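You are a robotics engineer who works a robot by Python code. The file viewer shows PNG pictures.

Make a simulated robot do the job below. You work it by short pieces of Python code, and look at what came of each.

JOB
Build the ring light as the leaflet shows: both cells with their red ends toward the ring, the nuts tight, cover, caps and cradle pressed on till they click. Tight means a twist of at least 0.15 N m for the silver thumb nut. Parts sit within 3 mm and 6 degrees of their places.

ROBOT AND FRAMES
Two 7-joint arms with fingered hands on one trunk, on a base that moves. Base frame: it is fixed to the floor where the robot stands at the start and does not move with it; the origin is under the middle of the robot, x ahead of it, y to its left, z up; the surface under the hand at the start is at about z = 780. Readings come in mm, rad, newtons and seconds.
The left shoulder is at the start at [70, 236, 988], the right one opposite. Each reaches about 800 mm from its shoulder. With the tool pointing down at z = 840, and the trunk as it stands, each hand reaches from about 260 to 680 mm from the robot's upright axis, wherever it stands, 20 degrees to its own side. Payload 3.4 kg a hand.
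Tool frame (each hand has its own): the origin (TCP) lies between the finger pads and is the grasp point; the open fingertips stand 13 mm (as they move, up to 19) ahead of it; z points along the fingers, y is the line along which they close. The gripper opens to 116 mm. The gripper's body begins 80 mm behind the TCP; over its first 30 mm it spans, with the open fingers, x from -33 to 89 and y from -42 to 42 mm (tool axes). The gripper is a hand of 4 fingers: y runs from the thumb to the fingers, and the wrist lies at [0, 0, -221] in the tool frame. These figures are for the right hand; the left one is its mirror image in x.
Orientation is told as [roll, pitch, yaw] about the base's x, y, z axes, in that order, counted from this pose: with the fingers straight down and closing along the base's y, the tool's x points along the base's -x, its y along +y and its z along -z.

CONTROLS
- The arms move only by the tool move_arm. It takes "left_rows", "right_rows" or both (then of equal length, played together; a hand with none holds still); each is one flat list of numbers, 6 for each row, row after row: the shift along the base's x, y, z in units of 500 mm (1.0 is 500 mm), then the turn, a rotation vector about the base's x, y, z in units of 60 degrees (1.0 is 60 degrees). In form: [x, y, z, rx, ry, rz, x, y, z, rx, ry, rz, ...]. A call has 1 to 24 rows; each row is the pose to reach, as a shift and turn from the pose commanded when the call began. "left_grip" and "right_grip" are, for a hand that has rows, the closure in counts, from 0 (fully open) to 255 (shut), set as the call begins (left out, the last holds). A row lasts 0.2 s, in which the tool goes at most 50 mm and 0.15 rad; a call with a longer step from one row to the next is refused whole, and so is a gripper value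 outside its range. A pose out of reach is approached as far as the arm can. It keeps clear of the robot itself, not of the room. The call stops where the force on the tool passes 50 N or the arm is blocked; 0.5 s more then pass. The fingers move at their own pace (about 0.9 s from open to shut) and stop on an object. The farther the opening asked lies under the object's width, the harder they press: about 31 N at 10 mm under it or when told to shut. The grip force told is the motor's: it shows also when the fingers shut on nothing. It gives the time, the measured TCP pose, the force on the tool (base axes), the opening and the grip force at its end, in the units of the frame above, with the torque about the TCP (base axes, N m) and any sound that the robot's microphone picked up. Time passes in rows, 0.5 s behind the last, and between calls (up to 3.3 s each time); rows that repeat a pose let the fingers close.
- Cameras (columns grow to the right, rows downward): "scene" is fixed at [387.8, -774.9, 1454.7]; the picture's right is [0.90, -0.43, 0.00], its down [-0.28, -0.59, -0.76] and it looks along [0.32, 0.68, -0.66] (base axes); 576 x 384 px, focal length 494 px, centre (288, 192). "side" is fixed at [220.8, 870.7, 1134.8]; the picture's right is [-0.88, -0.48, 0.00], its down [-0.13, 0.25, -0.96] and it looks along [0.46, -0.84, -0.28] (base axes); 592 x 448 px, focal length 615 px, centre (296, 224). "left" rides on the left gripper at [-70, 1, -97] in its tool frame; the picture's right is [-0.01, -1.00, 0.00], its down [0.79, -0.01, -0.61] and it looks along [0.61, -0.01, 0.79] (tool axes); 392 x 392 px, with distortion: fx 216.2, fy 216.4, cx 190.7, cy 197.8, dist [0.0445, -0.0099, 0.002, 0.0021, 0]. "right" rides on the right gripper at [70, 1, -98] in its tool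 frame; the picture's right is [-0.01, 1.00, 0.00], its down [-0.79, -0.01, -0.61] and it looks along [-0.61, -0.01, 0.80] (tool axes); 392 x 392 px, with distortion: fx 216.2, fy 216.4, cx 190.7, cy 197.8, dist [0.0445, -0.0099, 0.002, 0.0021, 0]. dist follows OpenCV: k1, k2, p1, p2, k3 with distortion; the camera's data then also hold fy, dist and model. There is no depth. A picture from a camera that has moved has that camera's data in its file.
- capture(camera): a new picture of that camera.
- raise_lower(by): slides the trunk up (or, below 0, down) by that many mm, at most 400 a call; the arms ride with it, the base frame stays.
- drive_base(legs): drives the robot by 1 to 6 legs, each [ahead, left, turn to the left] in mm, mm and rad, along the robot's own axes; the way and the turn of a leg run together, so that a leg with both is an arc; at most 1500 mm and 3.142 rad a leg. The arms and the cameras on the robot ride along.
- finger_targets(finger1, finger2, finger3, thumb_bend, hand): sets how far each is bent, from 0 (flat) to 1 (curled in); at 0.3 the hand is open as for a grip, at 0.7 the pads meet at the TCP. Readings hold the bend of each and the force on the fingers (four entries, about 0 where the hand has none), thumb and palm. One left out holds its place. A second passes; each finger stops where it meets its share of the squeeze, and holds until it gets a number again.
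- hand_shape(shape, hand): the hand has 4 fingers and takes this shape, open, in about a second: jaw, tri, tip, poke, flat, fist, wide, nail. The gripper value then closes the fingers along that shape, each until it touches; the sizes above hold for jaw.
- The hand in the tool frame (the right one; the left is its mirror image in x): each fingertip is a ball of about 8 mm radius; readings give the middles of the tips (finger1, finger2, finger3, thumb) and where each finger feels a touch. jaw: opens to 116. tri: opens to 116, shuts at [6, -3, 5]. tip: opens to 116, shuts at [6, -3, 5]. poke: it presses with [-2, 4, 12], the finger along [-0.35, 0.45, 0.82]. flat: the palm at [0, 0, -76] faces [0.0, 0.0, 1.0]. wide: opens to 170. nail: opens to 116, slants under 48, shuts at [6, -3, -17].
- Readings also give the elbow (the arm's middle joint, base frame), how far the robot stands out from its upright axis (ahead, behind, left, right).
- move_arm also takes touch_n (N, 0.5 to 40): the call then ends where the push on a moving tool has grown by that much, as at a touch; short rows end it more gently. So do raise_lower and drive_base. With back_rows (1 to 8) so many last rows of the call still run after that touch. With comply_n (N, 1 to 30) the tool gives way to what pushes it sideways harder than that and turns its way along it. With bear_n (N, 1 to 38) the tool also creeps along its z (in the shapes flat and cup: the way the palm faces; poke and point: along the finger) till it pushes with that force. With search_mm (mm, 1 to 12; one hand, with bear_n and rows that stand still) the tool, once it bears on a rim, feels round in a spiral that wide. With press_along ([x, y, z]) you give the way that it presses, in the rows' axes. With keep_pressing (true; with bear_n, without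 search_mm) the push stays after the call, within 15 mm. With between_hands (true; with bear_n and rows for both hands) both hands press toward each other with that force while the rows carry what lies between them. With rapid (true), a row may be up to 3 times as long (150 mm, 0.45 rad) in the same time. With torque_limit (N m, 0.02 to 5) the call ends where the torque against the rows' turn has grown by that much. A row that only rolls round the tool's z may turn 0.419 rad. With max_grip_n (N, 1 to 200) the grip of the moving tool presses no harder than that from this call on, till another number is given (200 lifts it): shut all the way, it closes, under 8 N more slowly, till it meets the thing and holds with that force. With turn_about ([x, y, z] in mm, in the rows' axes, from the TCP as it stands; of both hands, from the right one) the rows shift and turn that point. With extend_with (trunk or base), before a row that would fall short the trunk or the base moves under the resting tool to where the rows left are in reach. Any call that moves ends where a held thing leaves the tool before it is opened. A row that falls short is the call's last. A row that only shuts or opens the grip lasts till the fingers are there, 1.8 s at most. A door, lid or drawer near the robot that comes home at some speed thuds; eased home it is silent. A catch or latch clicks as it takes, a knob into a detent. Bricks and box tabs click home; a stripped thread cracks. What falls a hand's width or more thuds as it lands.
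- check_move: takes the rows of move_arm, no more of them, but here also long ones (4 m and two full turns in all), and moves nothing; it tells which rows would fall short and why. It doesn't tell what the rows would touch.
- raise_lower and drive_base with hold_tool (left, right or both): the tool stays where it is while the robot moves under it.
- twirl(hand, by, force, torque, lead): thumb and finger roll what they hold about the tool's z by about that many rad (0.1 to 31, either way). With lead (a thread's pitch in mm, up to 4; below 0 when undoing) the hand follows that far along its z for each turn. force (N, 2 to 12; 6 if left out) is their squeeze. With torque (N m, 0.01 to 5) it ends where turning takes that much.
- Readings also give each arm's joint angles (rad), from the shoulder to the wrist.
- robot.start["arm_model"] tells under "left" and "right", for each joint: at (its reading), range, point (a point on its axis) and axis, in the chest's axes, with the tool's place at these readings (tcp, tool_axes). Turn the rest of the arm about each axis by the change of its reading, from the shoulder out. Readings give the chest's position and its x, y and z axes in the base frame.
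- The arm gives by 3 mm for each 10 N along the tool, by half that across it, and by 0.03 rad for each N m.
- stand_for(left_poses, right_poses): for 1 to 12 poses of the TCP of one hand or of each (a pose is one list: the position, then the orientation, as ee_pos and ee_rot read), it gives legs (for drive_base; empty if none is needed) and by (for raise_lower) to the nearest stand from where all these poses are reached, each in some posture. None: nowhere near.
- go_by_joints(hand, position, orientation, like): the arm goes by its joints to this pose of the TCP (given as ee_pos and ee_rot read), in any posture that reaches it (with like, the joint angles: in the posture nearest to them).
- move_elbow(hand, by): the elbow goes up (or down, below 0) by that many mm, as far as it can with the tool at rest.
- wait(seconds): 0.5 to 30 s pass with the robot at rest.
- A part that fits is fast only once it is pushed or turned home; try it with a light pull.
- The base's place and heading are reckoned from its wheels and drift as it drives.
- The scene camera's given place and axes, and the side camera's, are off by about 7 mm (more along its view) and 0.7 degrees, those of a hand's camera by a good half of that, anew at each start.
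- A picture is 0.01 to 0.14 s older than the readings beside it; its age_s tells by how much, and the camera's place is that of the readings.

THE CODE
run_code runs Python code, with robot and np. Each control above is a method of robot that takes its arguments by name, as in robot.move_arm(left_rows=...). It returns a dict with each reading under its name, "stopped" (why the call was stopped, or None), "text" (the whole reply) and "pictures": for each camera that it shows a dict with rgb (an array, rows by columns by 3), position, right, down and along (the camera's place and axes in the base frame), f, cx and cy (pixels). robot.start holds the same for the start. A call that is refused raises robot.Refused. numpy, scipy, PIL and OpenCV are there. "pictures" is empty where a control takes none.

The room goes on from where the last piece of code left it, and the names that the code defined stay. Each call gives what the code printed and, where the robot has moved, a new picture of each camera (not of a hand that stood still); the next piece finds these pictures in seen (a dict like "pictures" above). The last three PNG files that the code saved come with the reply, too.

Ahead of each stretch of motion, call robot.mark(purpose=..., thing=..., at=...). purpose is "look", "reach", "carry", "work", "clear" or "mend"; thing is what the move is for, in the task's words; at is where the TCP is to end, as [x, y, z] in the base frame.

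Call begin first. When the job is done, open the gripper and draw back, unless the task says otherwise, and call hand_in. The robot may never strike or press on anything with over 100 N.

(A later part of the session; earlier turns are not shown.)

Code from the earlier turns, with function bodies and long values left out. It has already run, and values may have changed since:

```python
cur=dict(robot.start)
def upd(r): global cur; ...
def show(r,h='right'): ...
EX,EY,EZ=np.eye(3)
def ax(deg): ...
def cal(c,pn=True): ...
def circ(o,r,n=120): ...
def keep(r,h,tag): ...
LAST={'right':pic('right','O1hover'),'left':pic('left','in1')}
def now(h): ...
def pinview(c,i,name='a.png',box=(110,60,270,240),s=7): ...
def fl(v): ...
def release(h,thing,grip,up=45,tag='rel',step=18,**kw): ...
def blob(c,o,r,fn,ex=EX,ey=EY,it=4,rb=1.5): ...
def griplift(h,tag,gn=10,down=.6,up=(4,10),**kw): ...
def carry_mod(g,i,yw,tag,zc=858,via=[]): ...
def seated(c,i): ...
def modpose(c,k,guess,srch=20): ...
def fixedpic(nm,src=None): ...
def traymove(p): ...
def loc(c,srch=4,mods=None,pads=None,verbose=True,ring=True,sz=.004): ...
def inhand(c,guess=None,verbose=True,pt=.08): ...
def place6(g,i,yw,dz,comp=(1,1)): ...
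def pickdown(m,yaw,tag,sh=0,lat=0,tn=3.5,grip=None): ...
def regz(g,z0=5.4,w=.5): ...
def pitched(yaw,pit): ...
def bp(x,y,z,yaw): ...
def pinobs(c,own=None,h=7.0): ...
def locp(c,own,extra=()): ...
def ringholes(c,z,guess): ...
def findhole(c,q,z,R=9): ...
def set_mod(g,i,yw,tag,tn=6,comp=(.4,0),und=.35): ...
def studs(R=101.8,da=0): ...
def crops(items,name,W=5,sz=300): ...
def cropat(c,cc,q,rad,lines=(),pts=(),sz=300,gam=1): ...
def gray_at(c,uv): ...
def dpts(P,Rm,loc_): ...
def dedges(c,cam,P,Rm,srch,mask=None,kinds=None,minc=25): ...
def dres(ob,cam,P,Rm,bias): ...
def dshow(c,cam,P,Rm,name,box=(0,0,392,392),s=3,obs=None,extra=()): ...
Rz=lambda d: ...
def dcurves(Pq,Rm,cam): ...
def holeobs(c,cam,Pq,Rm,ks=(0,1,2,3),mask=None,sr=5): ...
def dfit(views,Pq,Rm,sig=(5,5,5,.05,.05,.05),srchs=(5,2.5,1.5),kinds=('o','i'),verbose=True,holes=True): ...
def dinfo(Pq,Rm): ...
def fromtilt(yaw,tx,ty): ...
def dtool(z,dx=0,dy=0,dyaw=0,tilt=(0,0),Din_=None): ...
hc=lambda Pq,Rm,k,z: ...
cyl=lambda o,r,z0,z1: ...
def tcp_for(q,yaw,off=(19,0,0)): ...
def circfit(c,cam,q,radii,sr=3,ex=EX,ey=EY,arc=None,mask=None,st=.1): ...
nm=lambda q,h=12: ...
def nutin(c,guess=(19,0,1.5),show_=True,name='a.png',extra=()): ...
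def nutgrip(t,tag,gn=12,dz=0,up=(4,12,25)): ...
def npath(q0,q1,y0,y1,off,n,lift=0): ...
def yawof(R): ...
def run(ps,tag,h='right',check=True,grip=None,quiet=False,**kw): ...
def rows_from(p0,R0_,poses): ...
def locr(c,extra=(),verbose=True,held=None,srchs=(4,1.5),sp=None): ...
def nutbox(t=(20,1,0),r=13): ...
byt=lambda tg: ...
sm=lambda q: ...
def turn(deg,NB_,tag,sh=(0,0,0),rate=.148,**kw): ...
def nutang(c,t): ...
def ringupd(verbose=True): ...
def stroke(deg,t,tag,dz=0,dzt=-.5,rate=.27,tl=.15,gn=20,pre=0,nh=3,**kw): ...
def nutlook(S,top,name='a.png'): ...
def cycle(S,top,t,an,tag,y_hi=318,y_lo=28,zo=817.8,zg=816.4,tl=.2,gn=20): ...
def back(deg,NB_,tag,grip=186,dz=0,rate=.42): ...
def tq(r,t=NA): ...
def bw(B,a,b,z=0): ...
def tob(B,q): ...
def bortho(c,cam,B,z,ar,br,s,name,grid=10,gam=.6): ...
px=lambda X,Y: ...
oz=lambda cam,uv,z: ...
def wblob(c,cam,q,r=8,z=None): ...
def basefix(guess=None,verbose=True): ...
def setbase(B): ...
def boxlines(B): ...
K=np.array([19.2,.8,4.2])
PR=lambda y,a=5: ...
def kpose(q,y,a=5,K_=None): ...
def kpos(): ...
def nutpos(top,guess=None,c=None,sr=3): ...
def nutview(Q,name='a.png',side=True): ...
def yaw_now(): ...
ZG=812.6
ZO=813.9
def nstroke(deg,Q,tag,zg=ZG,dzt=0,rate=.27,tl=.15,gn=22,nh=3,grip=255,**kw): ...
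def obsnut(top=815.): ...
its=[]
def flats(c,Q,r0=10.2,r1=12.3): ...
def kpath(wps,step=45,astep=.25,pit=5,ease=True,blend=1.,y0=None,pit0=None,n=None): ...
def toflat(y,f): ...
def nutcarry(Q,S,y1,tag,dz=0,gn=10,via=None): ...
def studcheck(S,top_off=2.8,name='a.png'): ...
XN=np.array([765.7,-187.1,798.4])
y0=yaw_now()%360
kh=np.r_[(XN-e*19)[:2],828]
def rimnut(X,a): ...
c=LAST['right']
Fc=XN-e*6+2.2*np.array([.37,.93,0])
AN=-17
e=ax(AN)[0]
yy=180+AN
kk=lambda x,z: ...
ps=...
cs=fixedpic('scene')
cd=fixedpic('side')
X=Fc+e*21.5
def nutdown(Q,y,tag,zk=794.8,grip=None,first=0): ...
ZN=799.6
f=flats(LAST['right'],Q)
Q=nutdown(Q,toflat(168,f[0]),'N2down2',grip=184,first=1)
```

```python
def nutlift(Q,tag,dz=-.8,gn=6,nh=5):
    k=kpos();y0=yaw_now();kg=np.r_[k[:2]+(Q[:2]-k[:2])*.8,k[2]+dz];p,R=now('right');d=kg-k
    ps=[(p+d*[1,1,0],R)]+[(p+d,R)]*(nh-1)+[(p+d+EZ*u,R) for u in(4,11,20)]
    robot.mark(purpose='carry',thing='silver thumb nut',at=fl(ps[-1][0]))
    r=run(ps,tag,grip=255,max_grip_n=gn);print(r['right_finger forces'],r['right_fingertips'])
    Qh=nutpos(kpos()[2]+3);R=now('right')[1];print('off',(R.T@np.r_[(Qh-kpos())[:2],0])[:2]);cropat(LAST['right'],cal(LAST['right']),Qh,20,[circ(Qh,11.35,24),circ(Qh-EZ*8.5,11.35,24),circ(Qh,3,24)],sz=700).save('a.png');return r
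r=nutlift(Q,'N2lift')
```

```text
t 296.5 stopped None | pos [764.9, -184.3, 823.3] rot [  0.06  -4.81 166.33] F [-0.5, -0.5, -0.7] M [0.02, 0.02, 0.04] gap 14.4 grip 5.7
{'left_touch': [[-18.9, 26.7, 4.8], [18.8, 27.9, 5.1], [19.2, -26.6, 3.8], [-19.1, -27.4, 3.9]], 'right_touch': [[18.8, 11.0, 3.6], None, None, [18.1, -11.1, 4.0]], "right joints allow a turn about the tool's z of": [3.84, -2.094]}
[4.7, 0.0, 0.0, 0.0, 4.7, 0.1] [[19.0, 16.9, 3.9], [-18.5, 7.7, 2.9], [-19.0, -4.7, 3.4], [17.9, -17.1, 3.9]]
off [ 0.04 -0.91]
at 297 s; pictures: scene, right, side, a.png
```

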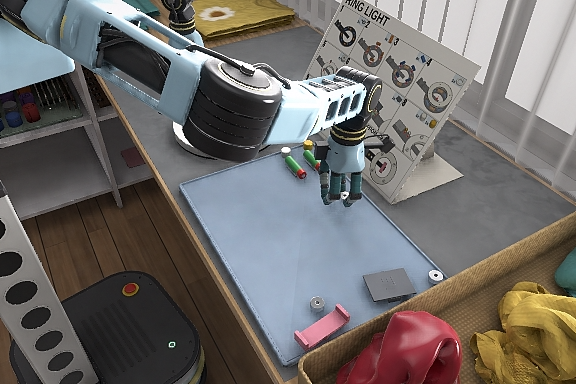

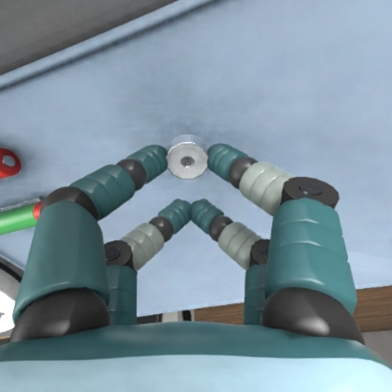

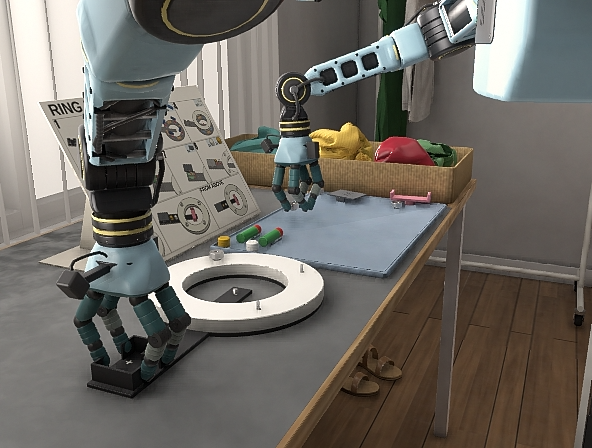

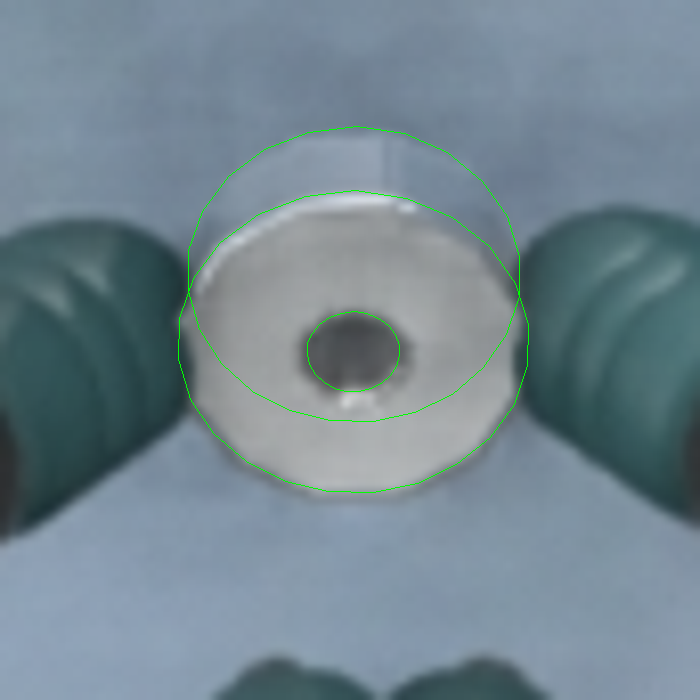

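```python
def nutcarry(S,y1,tag,via=None,astep=.2):
    k=kpos();y0=yaw_now();y0=y0+360*np.round((y1-120-y0)/360)
    d=(S-k)*[1,1,0];L=np.linalg.norm(d);e=d/L
    wps=[(np.r_[(k+e*35)[:2],852],y0+(y1-y0)*.1)]+([] if via is None else via)+[(np.r_[(S-e*25)[:2],860],y1-(y1-y0)*.05),(np.r_[S[:2],855],y1)]
    ps=kpath(wps,step=42,astep=astep,y0=y0,blend=.8)
    robot.mark(purpose='carry',thing='silver thumb nut',at=fl(kpose(np.r_[S[:2],817],y1)[0]));print(len(ps),y0,y1)
    r=run(ps+[ps[-1]],tag,rapid=True)
    if r:print(r['right_finger forces'],r['right_fingertips']);c=LAST['right'];c['held']=[nutbox()];locr(c)
    return r
def studcheck(S,top_off=2.8,name='a.png'):
    c=LAST['right'];cc=cal(c);k=kpos();Qh=nutpos(k[2]+top_off);R=now('right')[1];print('K',k,'nut',Qh,'nut-stud',(Qh-S)[:2],'tool x,y',R[:2,0],R[:2,1])
    it=[(cropat(c,cc,Qh,20,[circ(Qh,11.35,24),circ(Qh-EZ*8.5,11.35,24),circ(Qh,3,24)],sz=600),'nut'),(cropat(c,cc,np.r_[S[:2],808],9,sm(S),sz=600),'stud'),(cropat(c,cc,np.r_[S[:2],808],9,[],sz=600,gam=1.5),'stud')]
    crops(it,name,3,600);return Qh
S=np.array([602.6,246.6,0])
r=nutcarry(S,338,'N2over2')
if r:Qh=studcheck(S)
```

```text
16 166.51926956432686 338
t 300.9 stopped None | pos [618.1, 240.7, 862.4] rot [  0.17  -5.39 -22.29] F [-0.3, 0.4, 0.1] M [0.01, -0.03, 0.0] gap 14.4 grip 6.2
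{'left_touch': [[-19.2, 27.0, 4.8], [19.2, 27.3, 5.0], [18.9, -26.3, 4.6], [-18.5, -26.3, 3.7]], 'right_touch': [[18.7, 11.0, 4.0], None, None, [18.6, -11.2, 4.4]], "right joints allow a turn about the tool's z of": [5.934, -0.524]}
[4.6, 0.0, 0.0, 0.0, 4.7, 0.1] [[19.0, 16.9, 3.9], [-18.5, 7.7, 2.9], [-19.0, -4.7, 3.4], [17.9, -17.1, 3.9]]
N2over2 49 rms 0.36 [-0.33  0.13  0.13  0.02 -0.07 -0.  ] bias -0.14
K [602.48 247.72 854.33] nut [602.73 246.72 857.13] nut-stud [0.13 0.12] tool x,y [-0.92  0.38] [0.38 0.93]
at 301 s; pictures: scene, right, side, a.png
```

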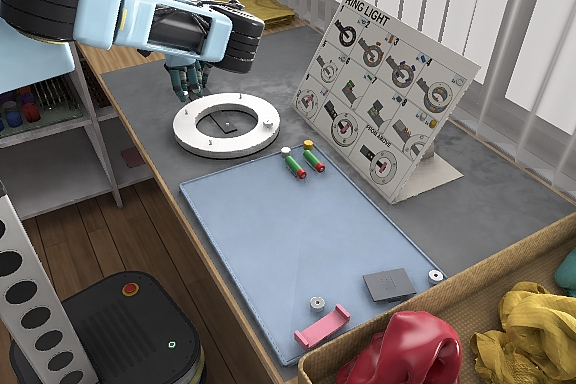

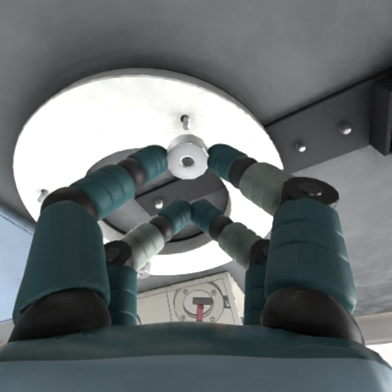

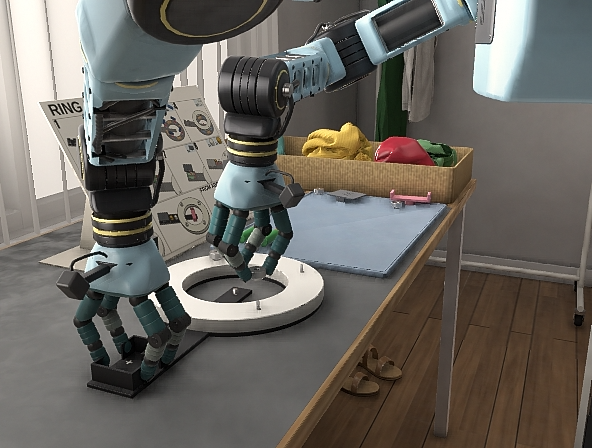

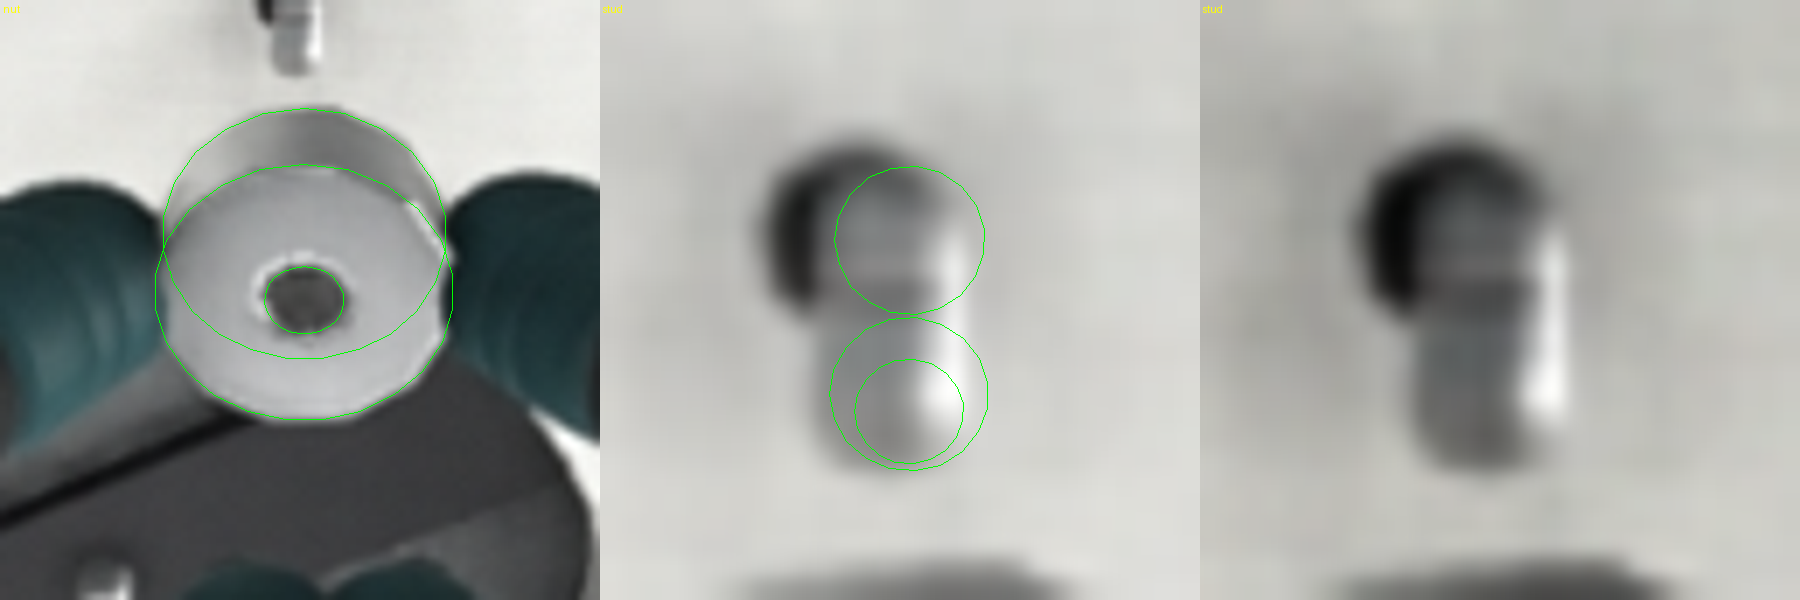

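```python
def nuton(dxy,tag,S):
    p,R=now('right');k=kpos();d=np.r_[dxy,0.];ps=[(p+d+EZ*(z-k[2]),R) for z in(849,843,838,833,829,826,824,822,820,818,816.5,815,813.5)]
    r=run(ps,tag,touch_n=3);c=LAST['right'];c['held']=[nutbox()];locr(c);print('K',kpos(),r['right_finger forces'],r['right_fingertips'])
    Q=nutpos(kpos()[2]+2.8);print(Q);nutview(Q);return r,Q
R=now('right')[1]
r,Q=nuton((S-Qh)[:2]-.55*R[:2,1],'N2on',S)
```

```text
t 304.3 stopped stopped in row 13 (right hand): the force on the tool changed by as much as was asked; the commanded pose now lies on the row's line, as far along as the tool got | pos [618.8, 238.0, 821.7] rot [  0.06  -5.39 -22.29] F [-0.1, -0.2, -0.2] M [0.03, 0.02, -0.01] gap 13.9 grip 5.7
{'left_touch': [[-18.0, 27.0, 5.2], [18.6, 27.0, 5.4], [19.3, -27.4, 4.9], [-19.0, -27.0, 3.9]], 'right_touch': [[19.6, 12.1, 3.7], None, None, [17.8, -9.6, 3.8]], "right joints allow a turn about the tool's z of": [5.934, -0.524], 'stopped in row 13 (right hand)': "the force on the tool changed by as much as was asked; the commanded pose now lies on the row's line, as far along as the tool got"}
N2on 17 rms 0.51 [ 0.06  0.94  0.16  0.01 -0.    0.  ] bias 0.03
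K [601.7  247.49 815.01] [5.2, 0.0, 0.0, 0.0, 4.6, 0.0] [[19.2, 17.9, 4.1], [-18.5, 7.7, 2.9], [-19.0, -4.7, 3.4], [18.1, -15.8, 3.9]]
[602.33 247.24 817.81]
at 304 s; pictures: scene, right, side, a.png
```

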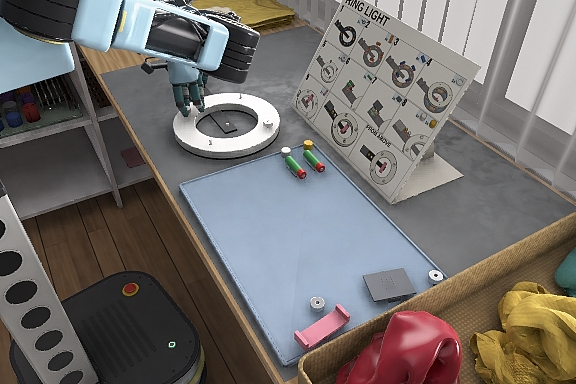

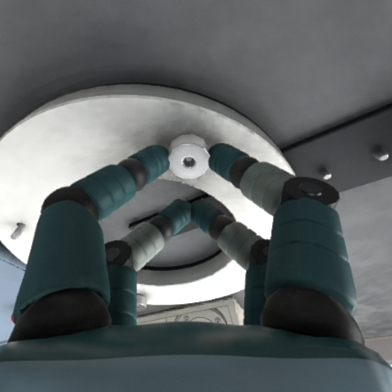

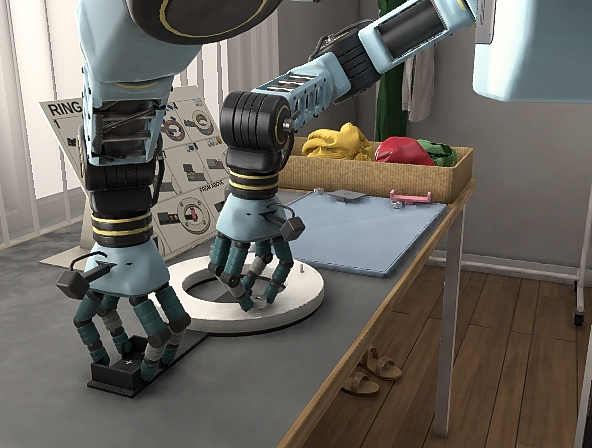

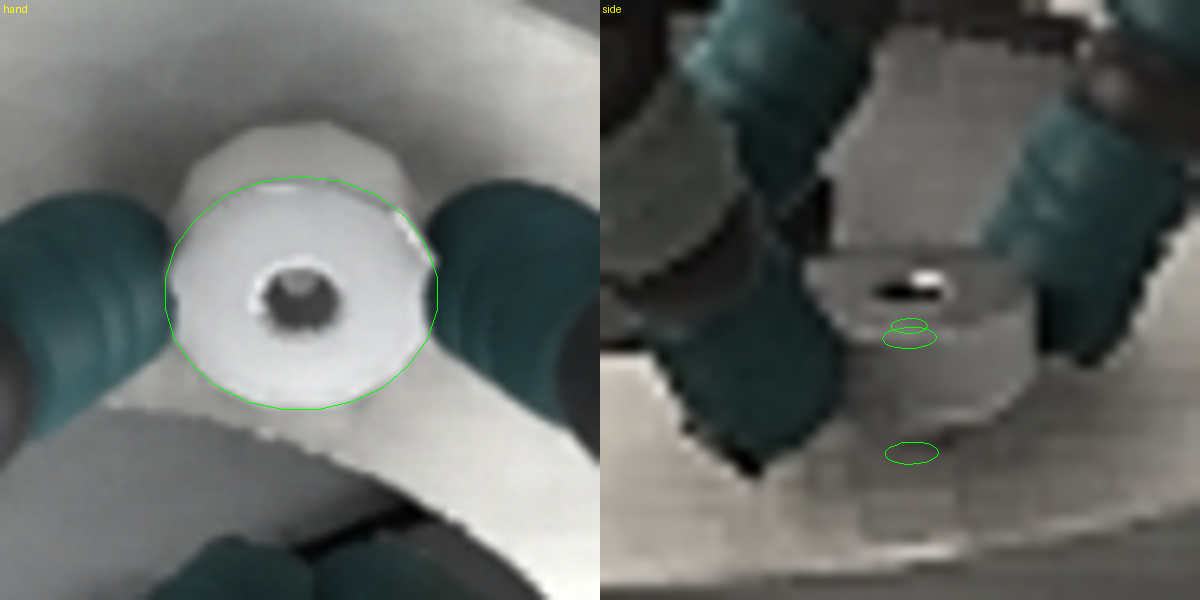

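```python
def nback(deg,Q,tag,zo=ZO,grip=188,rate=.42):
    p,R=now('right');k=kpos();tot=np.radians(deg);n=int(np.ceil(abs(tot)/rate))+1;v=np.ones(n);v[0]=.5;v[-1]=.5;dz=zo-k[2];rows=[0.,0,dz/500,0,0,0]
    ta=np.r_[(Q-p)[:2],k[2]-p[2]]
    for u in np.cumsum(v)/v.sum(): rows+=[0,0,dz/500,0,0,tot*u/np.radians(60)]
    r=upd(robot.move_arm(right_rows=[float(x) for x in rows],turn_about=[float(x) for x in ta],right_grip=grip,rapid=True));c=keep(r,'right',tag);show(r,'right')
    c['held']=[nutbox()];locr(c,verbose=False);print('K',kpos(),r.get('right_touch'),r["right joints allow a turn about the tool's z of"]);return r
TURN={}
k=kpos();robot.mark(purpose='work',thing='silver thumb nut',at=fl(kpose(np.r_[Q[:2],813.5],33)[0]))
r=nstroke(-305,Q,'N2t1',zg=k[2]-1.2,dzt=-.8,rate=.27,tl=.2,gn=11,nh=1);TURN['N2']=305
Q=nutpos(817.7);print(Q,flats(LAST['right'],Q),yaw_now()%30);nutview(Q)
```

```text
t 309.2 stopped None | pos [616.4, 255.2, 818.9] rot [ 0.   -5.16 32.6 ] F [1.5, 3.9, 0.7] M [0.02, 0.03, -0.02] gap 15.2 grip 10.9
N2t1 47 rms 0.19 [-0.38  0.38 -0.43 -0.01  0.03  0.  ] bias 0.06
K [602.15 246.52 813.37] yaw 32.6 torque about stud 0.030 [[17.7, 11.4, 4.4], None, None, [17.8, -10.8, 4.1]] [11.0, 0.0, 0.0, 0.1, 9.4, 0.1] [[0.698, -5.76]] left F [-1.2, -0.9, 0.4] [0.0, 0.07, -0.03]
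[603.27 245.89 817.7 ] (np.float32(8.058269), np.float32(0.264072)) 2.6178717135569087
at 309 s; pictures: scene, right, side, a.png
```

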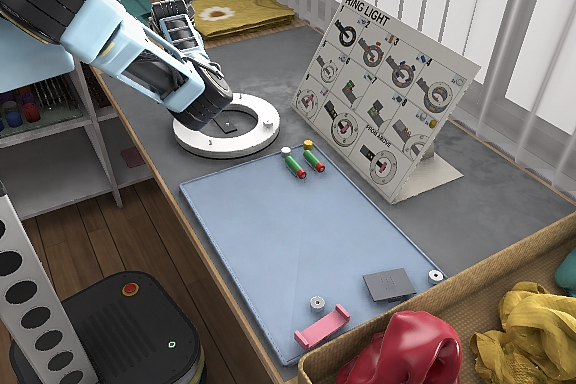

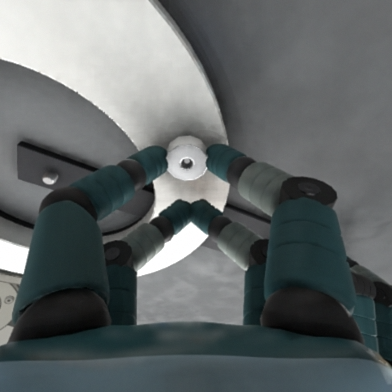

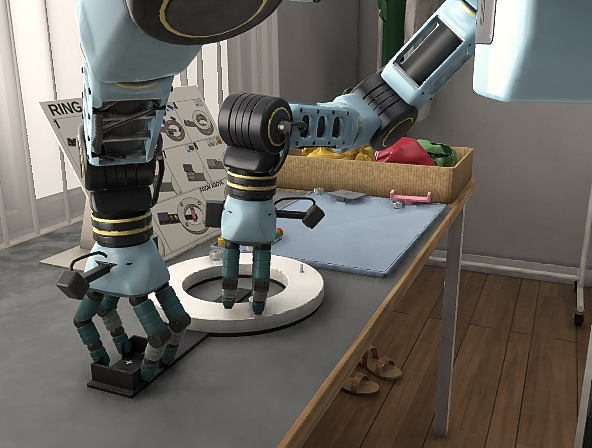

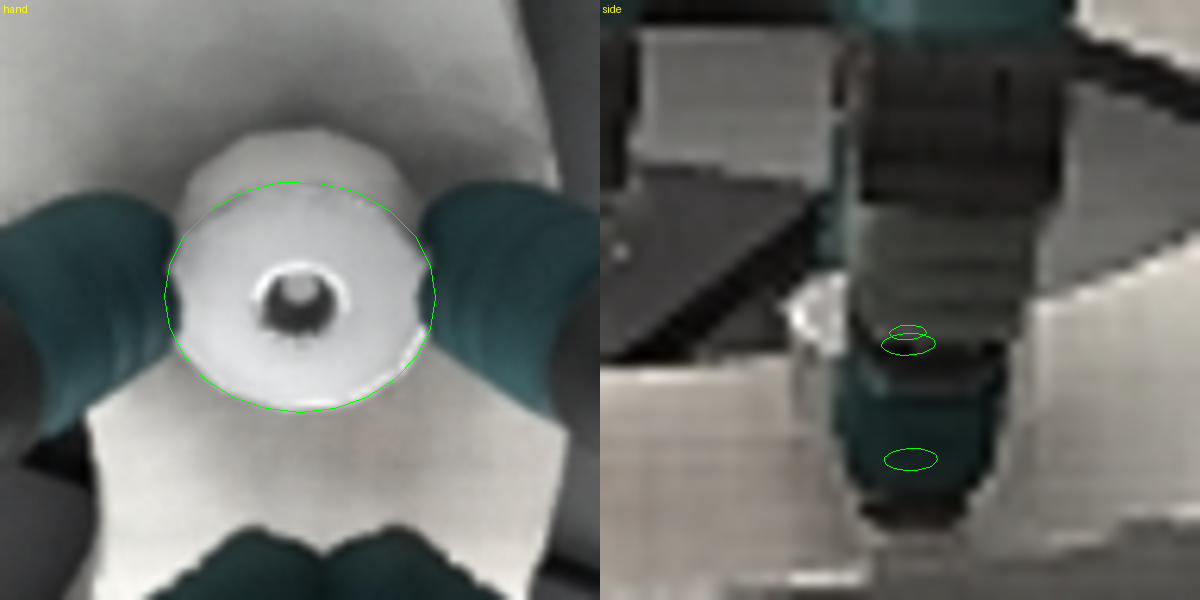

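```python
def ntop(nm): return max(815.1,818.4-.8*TURN[nm]/360)
def nwind(nm,Q,yhi,tag):
    f=flats(LAST['right'],Q)[0];y=yaw_now();y=y+360*np.ceil((yhi-350-y)/360);yt=toflat(yhi-8,f);zg=max(ZG,ntop(nm)-3.8)
    robot.mark(purpose='work',thing='silver thumb nut',at=fl(kpose(np.r_[Q[:2],zg],yt)[0]))
    r=nback(yt-y,Q,tag,zo=max(ZO,zg+.6));Q=nutpos(ntop(nm),Q);print('  nut',Q[:2],'off',(Q-kpos())[:2],'flat %.1f yaw %.1f'%(flats(LAST['right'],Q)[0],yaw_now()%30));return r,Q,yt,zg
def ncycle(nm,Q,yhi,ylo,i,gn=16,tl=.14,deg=None):
    r,Q,yt,zg=nwind(nm,Q,yhi,nm+'b%d'%i)
    if r['stopped'] or r.get('right_touch') or np.linalg.norm((Q-kpos())[:2])>3.5:print('CHECK');return None,Q
    deg=min(305,yt-ylo) if deg is None else deg
    robot.mark(purpose='work',thing='silver thumb nut',at=fl(kpose(np.r_[Q[:2],zg],yt-deg)[0]));y1=yaw_now()
    r=nstroke(-deg,Q,nm+'t%d'%i,zg=zg+.3,dzt=-.3 if zg>ZG+.3 else -.2,rate=.28,tl=tl,gn=gn,nh=3);TURN[nm]+=(y1-yaw_now())%360
    Q=nutpos(ntop(nm),Q);off=(Q-kpos())[:2];print('  turned',TURN[nm],'off',off,'flat %.1f yaw %.1f'%(flats(LAST['right'],Q)[0],yaw_now()%30));its.append((cropat(LAST['right'],cal(LAST['right']),Q,18,[],sz=450),nm+' %d'%TURN[nm]))
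    if r['stopped'] or np.linalg.norm(off)>2.5 or len([x for x in r['right_touch'] if x])!=2:print('CHECK');return None,Q
    return r,Q
its=[]
for i in(2,3,4):
    r,Q=ncycle('N2',Q,345,28,i)
    if r is None:break
crops(its,'a.png',3,450)
```

```text
t 312.8 stopped None | pos [618.9, 239.1, 821.1] rot [ -0.06  -5.1  -21.77] F [0.2, -0.4, -0.6] M [0.01, -0.01, 0.01] gap 30.3 grip 0.0
K [603.62 245.   814.1 ] None [5.934, -0.524]
  nut [602.65 245.52] off [-0.97  0.52] flat 7.9 yaw 8.4
t 318.6 stopped None | pos [617.3, 255.1, 820.3] rot [ 0.   -5.16 33.12] F [-0.2, -1.5, 0.5] M [-0.02, 0.04, 0.06] gap 12.1 grip 15.3
N2t2 48 rms 0.30 [ 0.18  0.3   0.07 -0.02  0.04  0.  ] bias 0.04
K [602.59 245.97 813.27] yaw 33.2 torque about stud 0.037 [[19.4, 11.8, 4.1], None, None, [18.0, -10.7, 4.2]] [15.3, 0.1, 0.0, 0.1, 16.6, 0.1] [[0.698, -5.76]] left F [1.1, 1.7, 1.4] [0.02, 0.01, -0.04]
  turned 610.2356831866756 off [ 0.31 -0.33] flat -5.9 yaw 3.2
t 322.9 stopped None | pos [616.7, 234.7, 821.8] rot [  0.11  -5.33 -35.75] F [0.4, -0.5, 0.1] M [-0.01, -0.02, 0.0] gap 31.5 grip 0.1
K [602.97 246.8  815.04] None [5.76, -0.698]
  nut [603.15 246.14] off [ 0.18 -0.65] flat -6.2 yaw 24.5
t 328.0 stopped None | pos [618.0, 254.0, 819.3] rot [ 0.23 -5.16 28.02] F [-0.8, 0.1, 0.2] M [0.02, -0.05, 0.03] gap 12.3 grip 16.0
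N2t3 46 rms 0.33 [ 0.45  0.49  0.64 -0.    0.02  0.  ] bias 0.07
K [602.97 245.83 812.67] yaw 28.1 torque about stud 0.038 [[19.1, 12.8, 5.0], None, None, [19.2, -11.3, 3.5]] [16.1, 0.1, 0.0, 0.1, 15.1, 0.0] [[0.698, -5.934]] left F [1.1, -1.3, 1.8] [-0.05, -0.03, 0.0]
  turned 906.5724253056669 off [ 0.18 -0.06] flat -11.2 yaw 28.1
t 331.8 stopped None | pos [621.4, 241.2, 820.8] rot [ -0.11  -4.98 -10.89] F [0.9, 0.0, -0.1] M [0.0, 0.0, 0.01] gap 31.4 grip 0.0
K [603.82 245.69 814.15] None [6.283, -0.349]
  nut [603.27 245.89] off [-0.55  0.21] flat -10.3 yaw 19.1
t 337.0 stopped None | pos [616.8, 259.2, 820.2] rot [ 0.06 -4.93 43.72] F [-1.9, -1.3, 0.8] M [0.01, 0.06, 0.03] gap 13.7 grip 16.7
N2t4 44 rms 0.14 [-0.27  0.44  0.71  0.02 -0.01  0.  ] bias 0.10
K [602.55 246.12 812.54] yaw 43.7 torque about stud 0.035 [[17.9, 13.1, 3.8], None, None, [18.2, -11.1, 2.7]] [13.2, 0.0, 0.0, 0.1, 12.5, 0.1] [[0.873, -5.585]] left F [1.2, -0.7, 1.2] [-0.01, -0.05, 0.0]
  turned 1211.928101450861 off [ 0.72 -0.35] flat 3.1 yaw 13.7
at 337 s; pictures: scene, right, side, a.png
```

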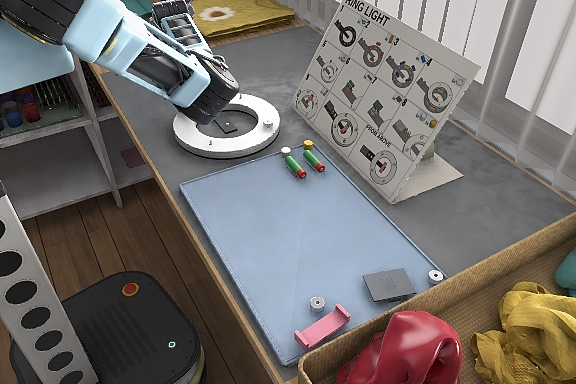

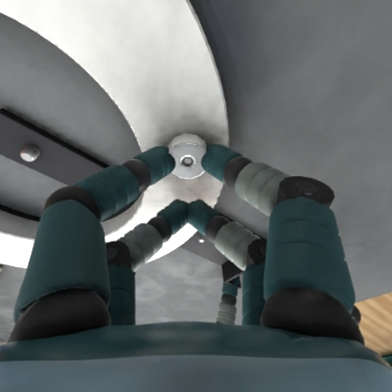

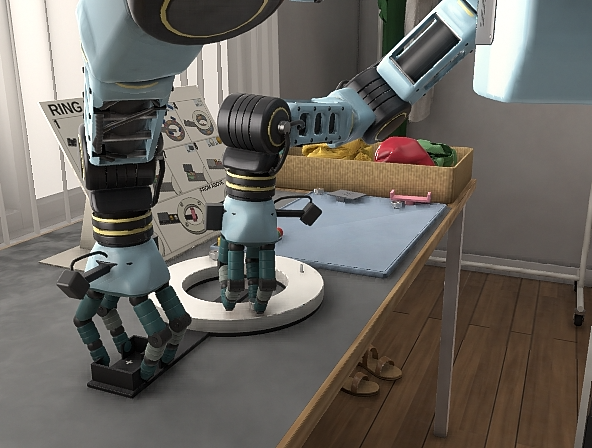

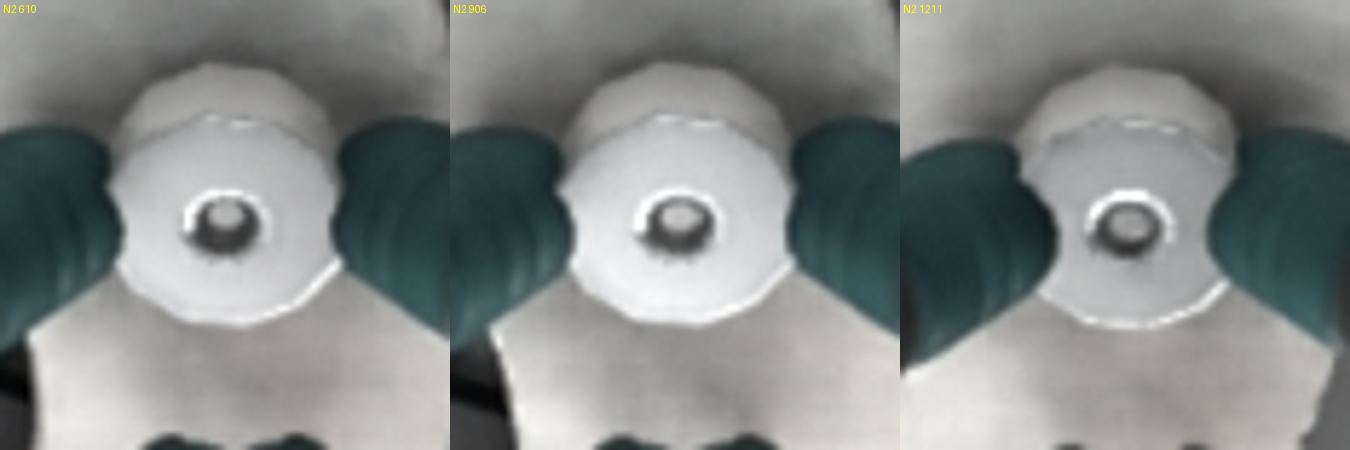

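```python
def nlast(nm,Q,yhi,deg=200,rate=.2,tl=.12,i=5):
    r,Q,yt,zg=nwind(nm,Q,yhi,nm+'b%d'%i)
    if r['stopped'] or r.get('right_touch') or np.linalg.norm((Q-kpos())[:2])>3.5:print('CHECK');return None,Q
    robot.mark(purpose='work',thing='silver thumb nut',at=fl(kpose(np.r_[Q[:2],zg],yt-deg)[0]));y1=yaw_now()
    r=nstroke(-deg,Q,nm+'t%d'%i,zg=ZG,dzt=0,rate=rate,tl=tl,gn=200,nh=4);TURN[nm]+=(y1-yaw_now())%360
    return r,nstate(nm,Q)
def nstate(nm,Q):
    Q=nutpos(ntop(nm),Q);off=(Q-kpos())[:2];print('  turned',TURN[nm],'off',off,'flat %.1f yaw %.1f'%(flats(LAST['right'],Q)[0],yaw_now()%30),cur['right_fingertips']);its.append((cropat(LAST['right'],cal(LAST['right']),Q,18,[],sz=450),nm+' %d'%TURN[nm]));crops(its[-3:],'a.png',3,450);return Q
def nmore(nm,Q,deg,rate=.09,tl=.12):
    y1=yaw_now();r=nstroke(-deg,None,nm+'m',rate=rate,tl=tl,nh=0,grip=None);TURN[nm]+=(y1-yaw_now()+20)%360-20
    return r,nstate(nm,Q)
r,Q=nlast('N2',Q,345)
```

```text
t 340.5 stopped None | pos [617.8, 238.5, 820.5] rot [  0.11  -5.04 -26.87] F [-0.2, -0.1, 1.0] M [0.01, 0.02, 0.01] gap 30.9 grip 0.1
K [603.11 246.28 814.16] None [5.934, -0.524]
  nut [603.27 245.77] off [ 0.16 -0.51] flat 2.0 yaw 3.2
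t 345.6 stopped stopped in row 23 (right hand): the torque grew by the amount asked; the commanded pose is now the measured one | pos [586.4, 257.2, 818.5] rot [  0.52  -5.27 145.42] F [0.9, -2.5, 0.5] M [-0.04, 0.03, 0.11] gap 15.0 grip 31.4
N2t5 15 rms 0.09 [-1.84 -0.8   0.06 -0.01  0.01 -0.  ] bias 0.04
K [600.88 245.51 811.56] yaw 145.5 torque about stud 0.138 [[19.2, 11.3, 2.6], None, None, [19.4, -11.2, 2.0]] [27.8, 0.0, 0.0, 0.0, 26.7, 0.0] [[2.793, -3.665]] left F [-0.5, 0.8, 0.2] [0.04, -0.02, -0.07]
  turned 1399.624071634635 off [ 1.15 -0.12] flat 0.4 yaw 25.5 [[18.8, 13.1, 3.8], [-20.0, 4.3, 1.8], [-18.6, -2.1, 2.2], [18.5, -13.4, 1.4]]
at 346 s; pictures: scene, right, side, a.png
```

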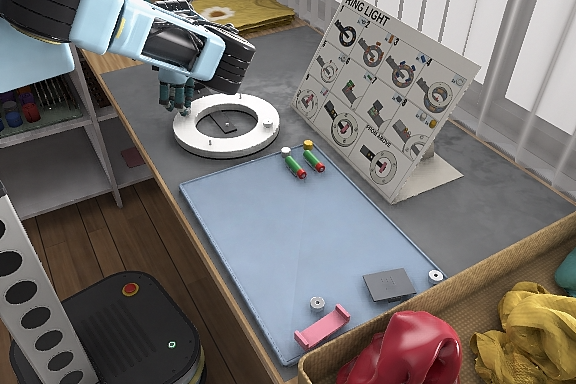

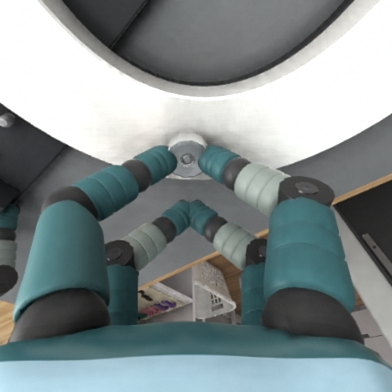

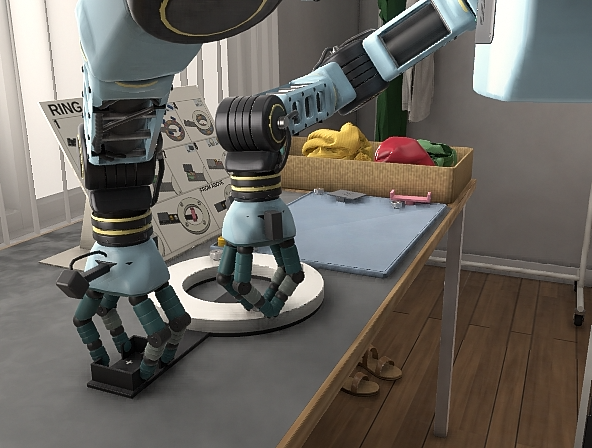

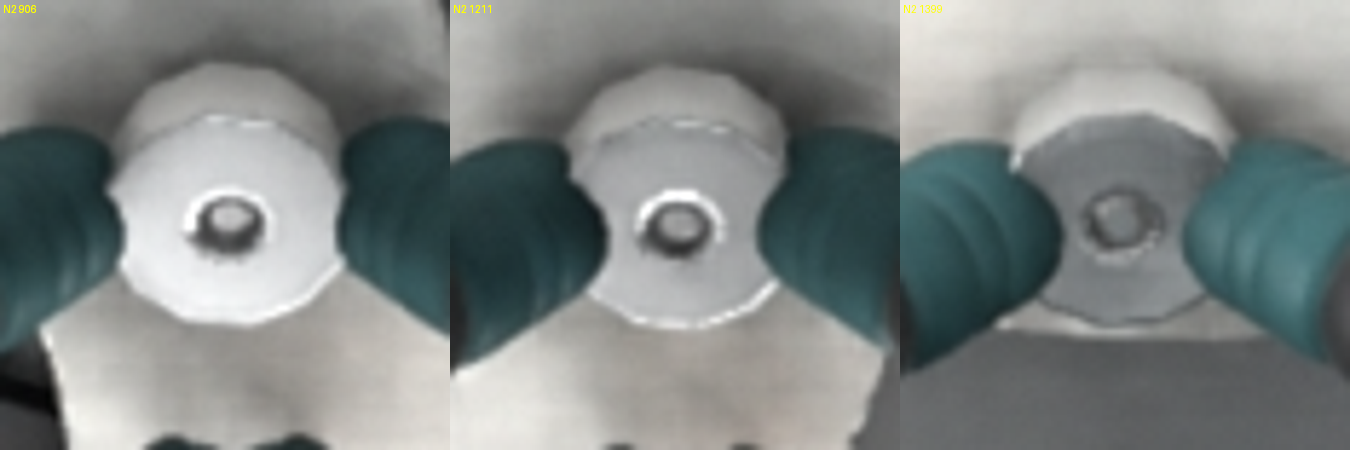

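```python
def nfinish(nm,Q,goal=.21,maxn=4):
    for i in range(maxn):
        T=tq(cur,K);d=float(np.clip((goal+.04-T)/.03,3,6))
        r,Q=nmore(nm,Q,d,rate=.05,tl=max(.05,.33-T));T=tq(r,K)
        if T>=goal or np.linalg.norm((Q-kpos())[:2])>2.5:break
    return r,Q,T
robot.mark(purpose='work',thing='silver thumb nut',at=fl(now('right')[0]))
r,Q,T=nfinish('N2',Q)
```

```text
t 346.5 stopped None | pos [585.4, 259.4, 819.8] rot [  0.57  -5.44 141.92] F [-0.9, -1.9, -0.3] M [-0.03, 0.01, 0.14] gap 14.9 grip 31.6
N2m 15 rms 0.12 [-1.34 -0.45 -0.17 -0.    0.01 -0.  ] bias 0.04
K [601.97 245.69 812.15] yaw 141.9 torque about stud 0.179 [[18.1, 11.3, 3.2], None, None, [18.7, -11.0, 1.8]] [28.5, 0.0, 0.1, 0.0, 26.7, 0.1] [[2.618, -3.84]] left F [0.5, 0.8, -0.4] [0.02, 0.01, -0.05]
  turned 1403.2457018781136 off [0.81 0.33] flat -1.3 yaw 21.9 [[18.8, 13.1, 3.8], [-20.0, 4.3, 1.8], [-18.6, -2.1, 2.2], [18.5, -13.4, 1.4]]
t 347.7 stopped None | pos [586.6, 260.2, 818.8] rot [  0.52  -5.5  138.66] F [-3.6, -1.6, 0.1] M [-0.01, 0.04, -0.07] gap 14.4 grip 31.1
N2m 16 rms 0.13 [-1.47 -1.21 -0.18 -0.01  0.01 -0.  ] bias 0.05
K [600.43 246.81 811.61] yaw 138.7 torque about stud -0.000 [[19.0, 11.2, 1.9], None, None, [17.9, -10.9, 0.7]] [25.9, 0.0, 0.0, 0.0, 23.4, 0.1] [[2.618, -3.84]] left F [1.3, -0.1, -0.3] [-0.03, -0.01, 0.0]
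  turned 1406.449999197397 off [ 2.09 -1.04] flat -1.1 yaw 18.7 [[19.0, 12.5, 2.5], [-20.0, 4.3, 1.8], [-18.6, -2.1, 2.2], [17.9, -12.2, 1.5]]
t 349.1 stopped None | pos [587.8, 261.2, 819.0] rot [  0.4   -5.56 132.58] F [-2.2, 1.6, 0.0] M [-0.02, 0.01, 0.04] gap 14.4 grip 30.9
N2m 17 rms 0.10 [-1.35 -0.75  0.33 -0.01  0.01 -0.  ] bias 0.05
K [600.05 246.8  811.83] yaw 132.7 torque about stud 0.052 [[18.7, 11.2, 1.8], None, None, [17.9, -11.3, 0.9]] [25.2, 0.0, 0.0, 0.0, 24.6, 0.1] [[2.443, -4.014]] left F [0.1, -1.7, -0.6] [-0.03, -0.01, -0.01]
  turned 1412.425636643298 off [ 2.35 -0.91] flat -1.0 yaw 12.7 [[19.0, 12.5, 2.5], [-20.0, 4.3, 1.8], [-18.6, -2.1, 2.2], [17.9, -12.2, 1.5]]
at 349 s; pictures: scene, right, side, a.png
```

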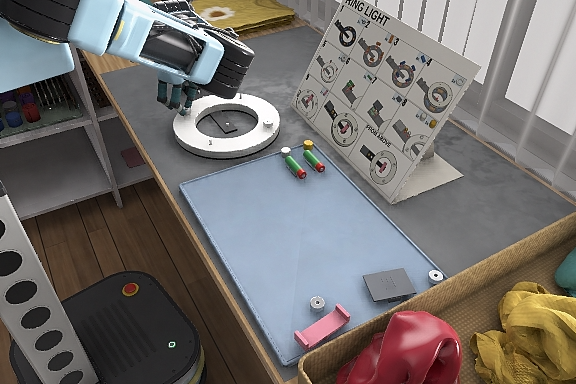

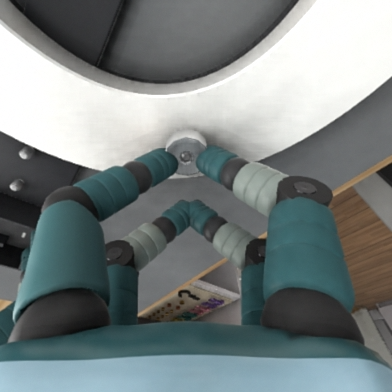

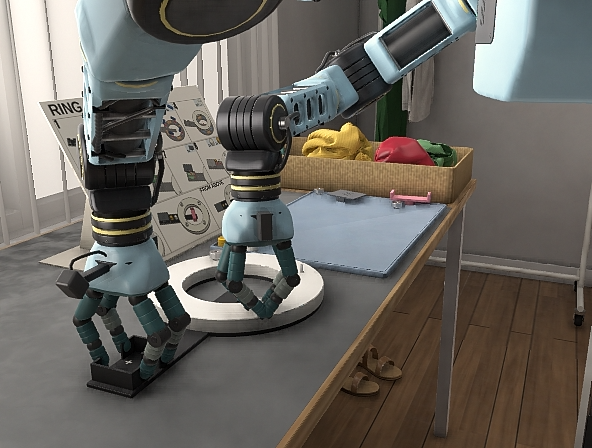

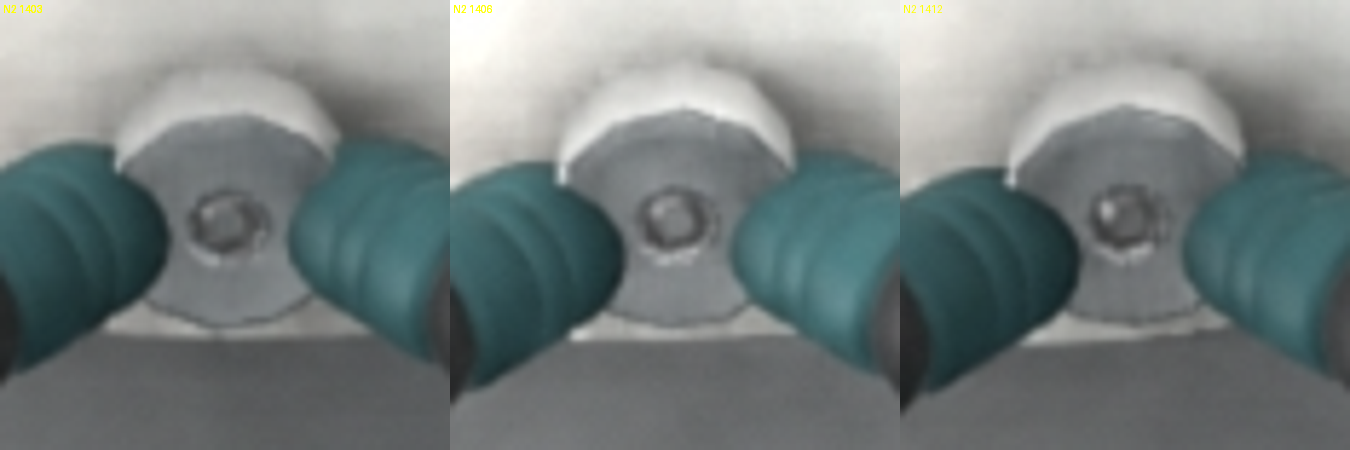

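```python
def nregrip(nm,Q,lead=5,deg=8):
    f=flats(LAST['right'],Q)[0];y=yaw_now();yt=f+lead+30*np.ceil((y+3-f-lead)/30)
    p,R=now('right');k=kpos();kq=np.r_[Q[:2],ZO]
    robot.mark(purpose='work',thing='silver thumb nut',at=fl(kpose(kq,yt)[0]))
    n=max(2,int(np.ceil(np.radians(yt-y)/.13)));ps=[(p+EZ*(ZO-k[2]),R)]+[kpose(kq,y+(yt-y)*(i+1)/n) for i in range(n)]
    r=run(ps,nm+'rg',grip=188,quiet=True);c=LAST['right'];c['held']=[nutbox()];locr(c,verbose=False);Q=nstate(nm,Q)
    r=nstroke(-deg,Q,nm+'rt',zg=ZG-.3,rate=.05,tl=.3,gn=200,nh=4);Q=nstate(nm,Q);return r,Q,tq(r,K)
r,Q,T=nregrip('N2',Q)
```

```text
turned 1412.425636643298 off [1.27 0.77] flat 0.4 yaw 4.0 [[19.5, 23.0, 5.3], [-18.8, 22.9, 3.4], [-19.0, -22.9, 4.8], [19.2, -23.6, 5.0]]
t 353.2 stopped None | pos [587.2, 259.1, 819.3] rot [ -0.06  -4.7  146.16] F [0.1, -0.1, 0.0] M [-0.01, 0.06, 0.02] gap 6.8 grip 31.0
N2rt 15 rms 0.09 [-1.6  -0.43  0.48 -0.    0.01 -0.  ] bias 0.04
K [603.13 247.27 812.67] yaw 146.2 torque about stud 0.020 [[19.7, 13.5, 4.1], None, None, [18.5, -8.7, 2.6]] [27.1, 0.0, 0.0, 0.0, 27.6, 0.0] [[2.793, -3.665]] left F [0.1, -1.2, 7.1] [0.01, 0.05, 0.0]
  turned 1412.425636643298 off [2.27 2.  ] flat -2.4 yaw 26.2 [[18.8, 15.3, 4.4], [-19.4, 2.9, 4.6], [-18.5, -2.9, 4.4], [19.9, -10.1, 2.6]]
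at 353 s; pictures: scene, right, side, a.png
```

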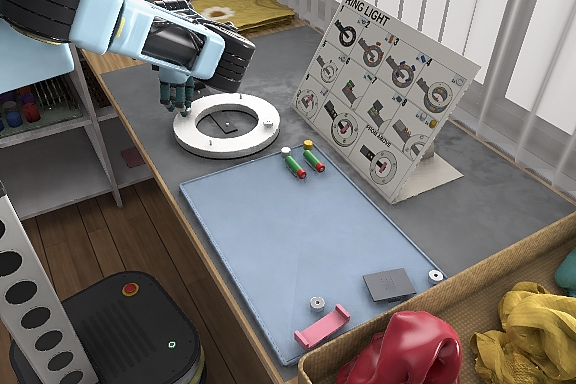

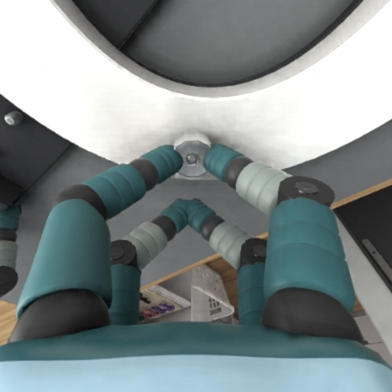

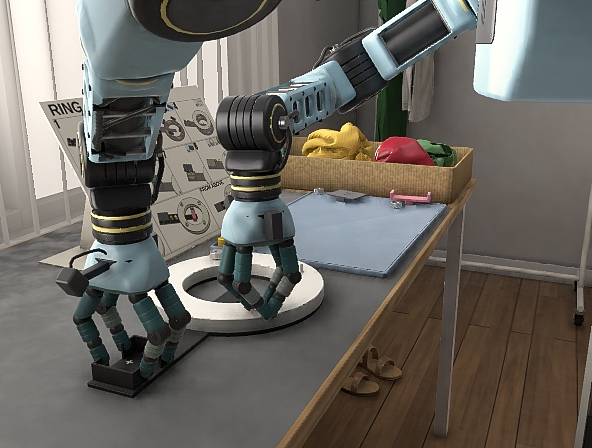

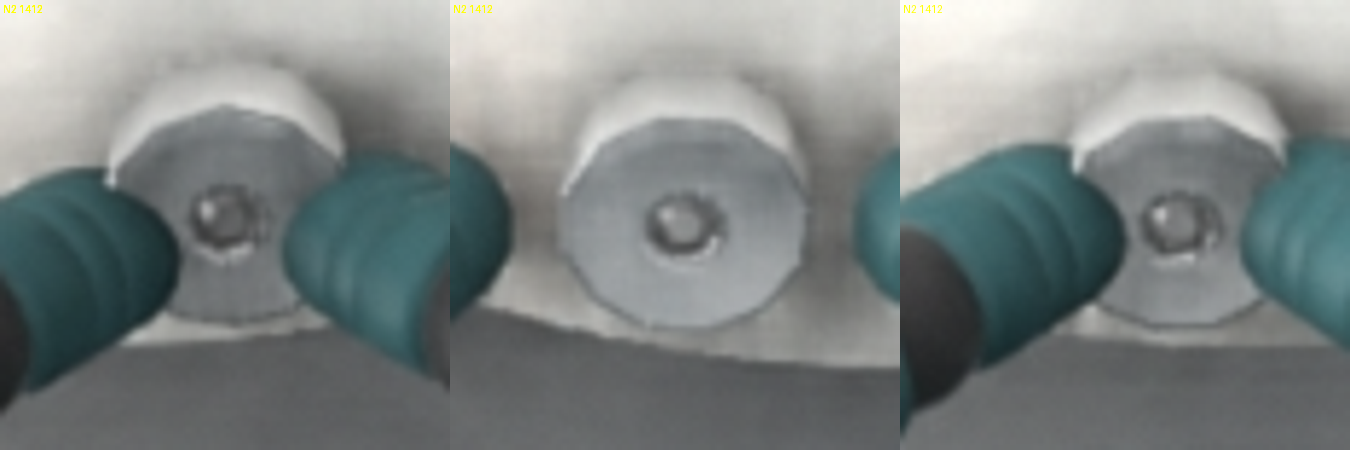

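```python
k=kpos();print(k)
r=nstroke(-11,k,'N2low',zg=k[2]-2.3,rate=.05,tl=.2,nh=3,grip=None);Q=nstate('N2',kpos())
```

```text
[603.13 247.27 812.67]
t 354.2 stopped stopped in row 3 (right hand): the torque grew by the amount asked; the commanded pose is now the measured one | pos [587.5, 257.1, 819.9] rot [  0.    -4.24 146.45] F [1.5, 0.4, 0.5] M [-0.06, 0.01, 0.02] gap 6.8 grip 31.2
N2low 14 rms 0.13 [-0.45  0.65 -0.02  0.    0.    0.  ] bias 0.04
K [604.73 246.56 812.99] yaw 146.6 torque about stud -0.003 [[18.3, 13.2, 3.7], None, None, [18.6, -7.9, 3.0]] [28.5, 0.0, 0.0, 0.0, 29.3, 0.1] [[2.793, -3.665]] left F [-0.6, 0.6, 9.1] [0.02, -0.08, 0.0]
  turned 1412.425636643298 off [1.62 2.88] flat -1.0 yaw 26.6 [[18.8, 15.3, 4.4], [-19.0, -3.5, -0.3], [-18.7, -7.0, 6.2], [19.9, -10.1, 2.6]]
at 354 s; pictures: scene, left, side, a.png
```

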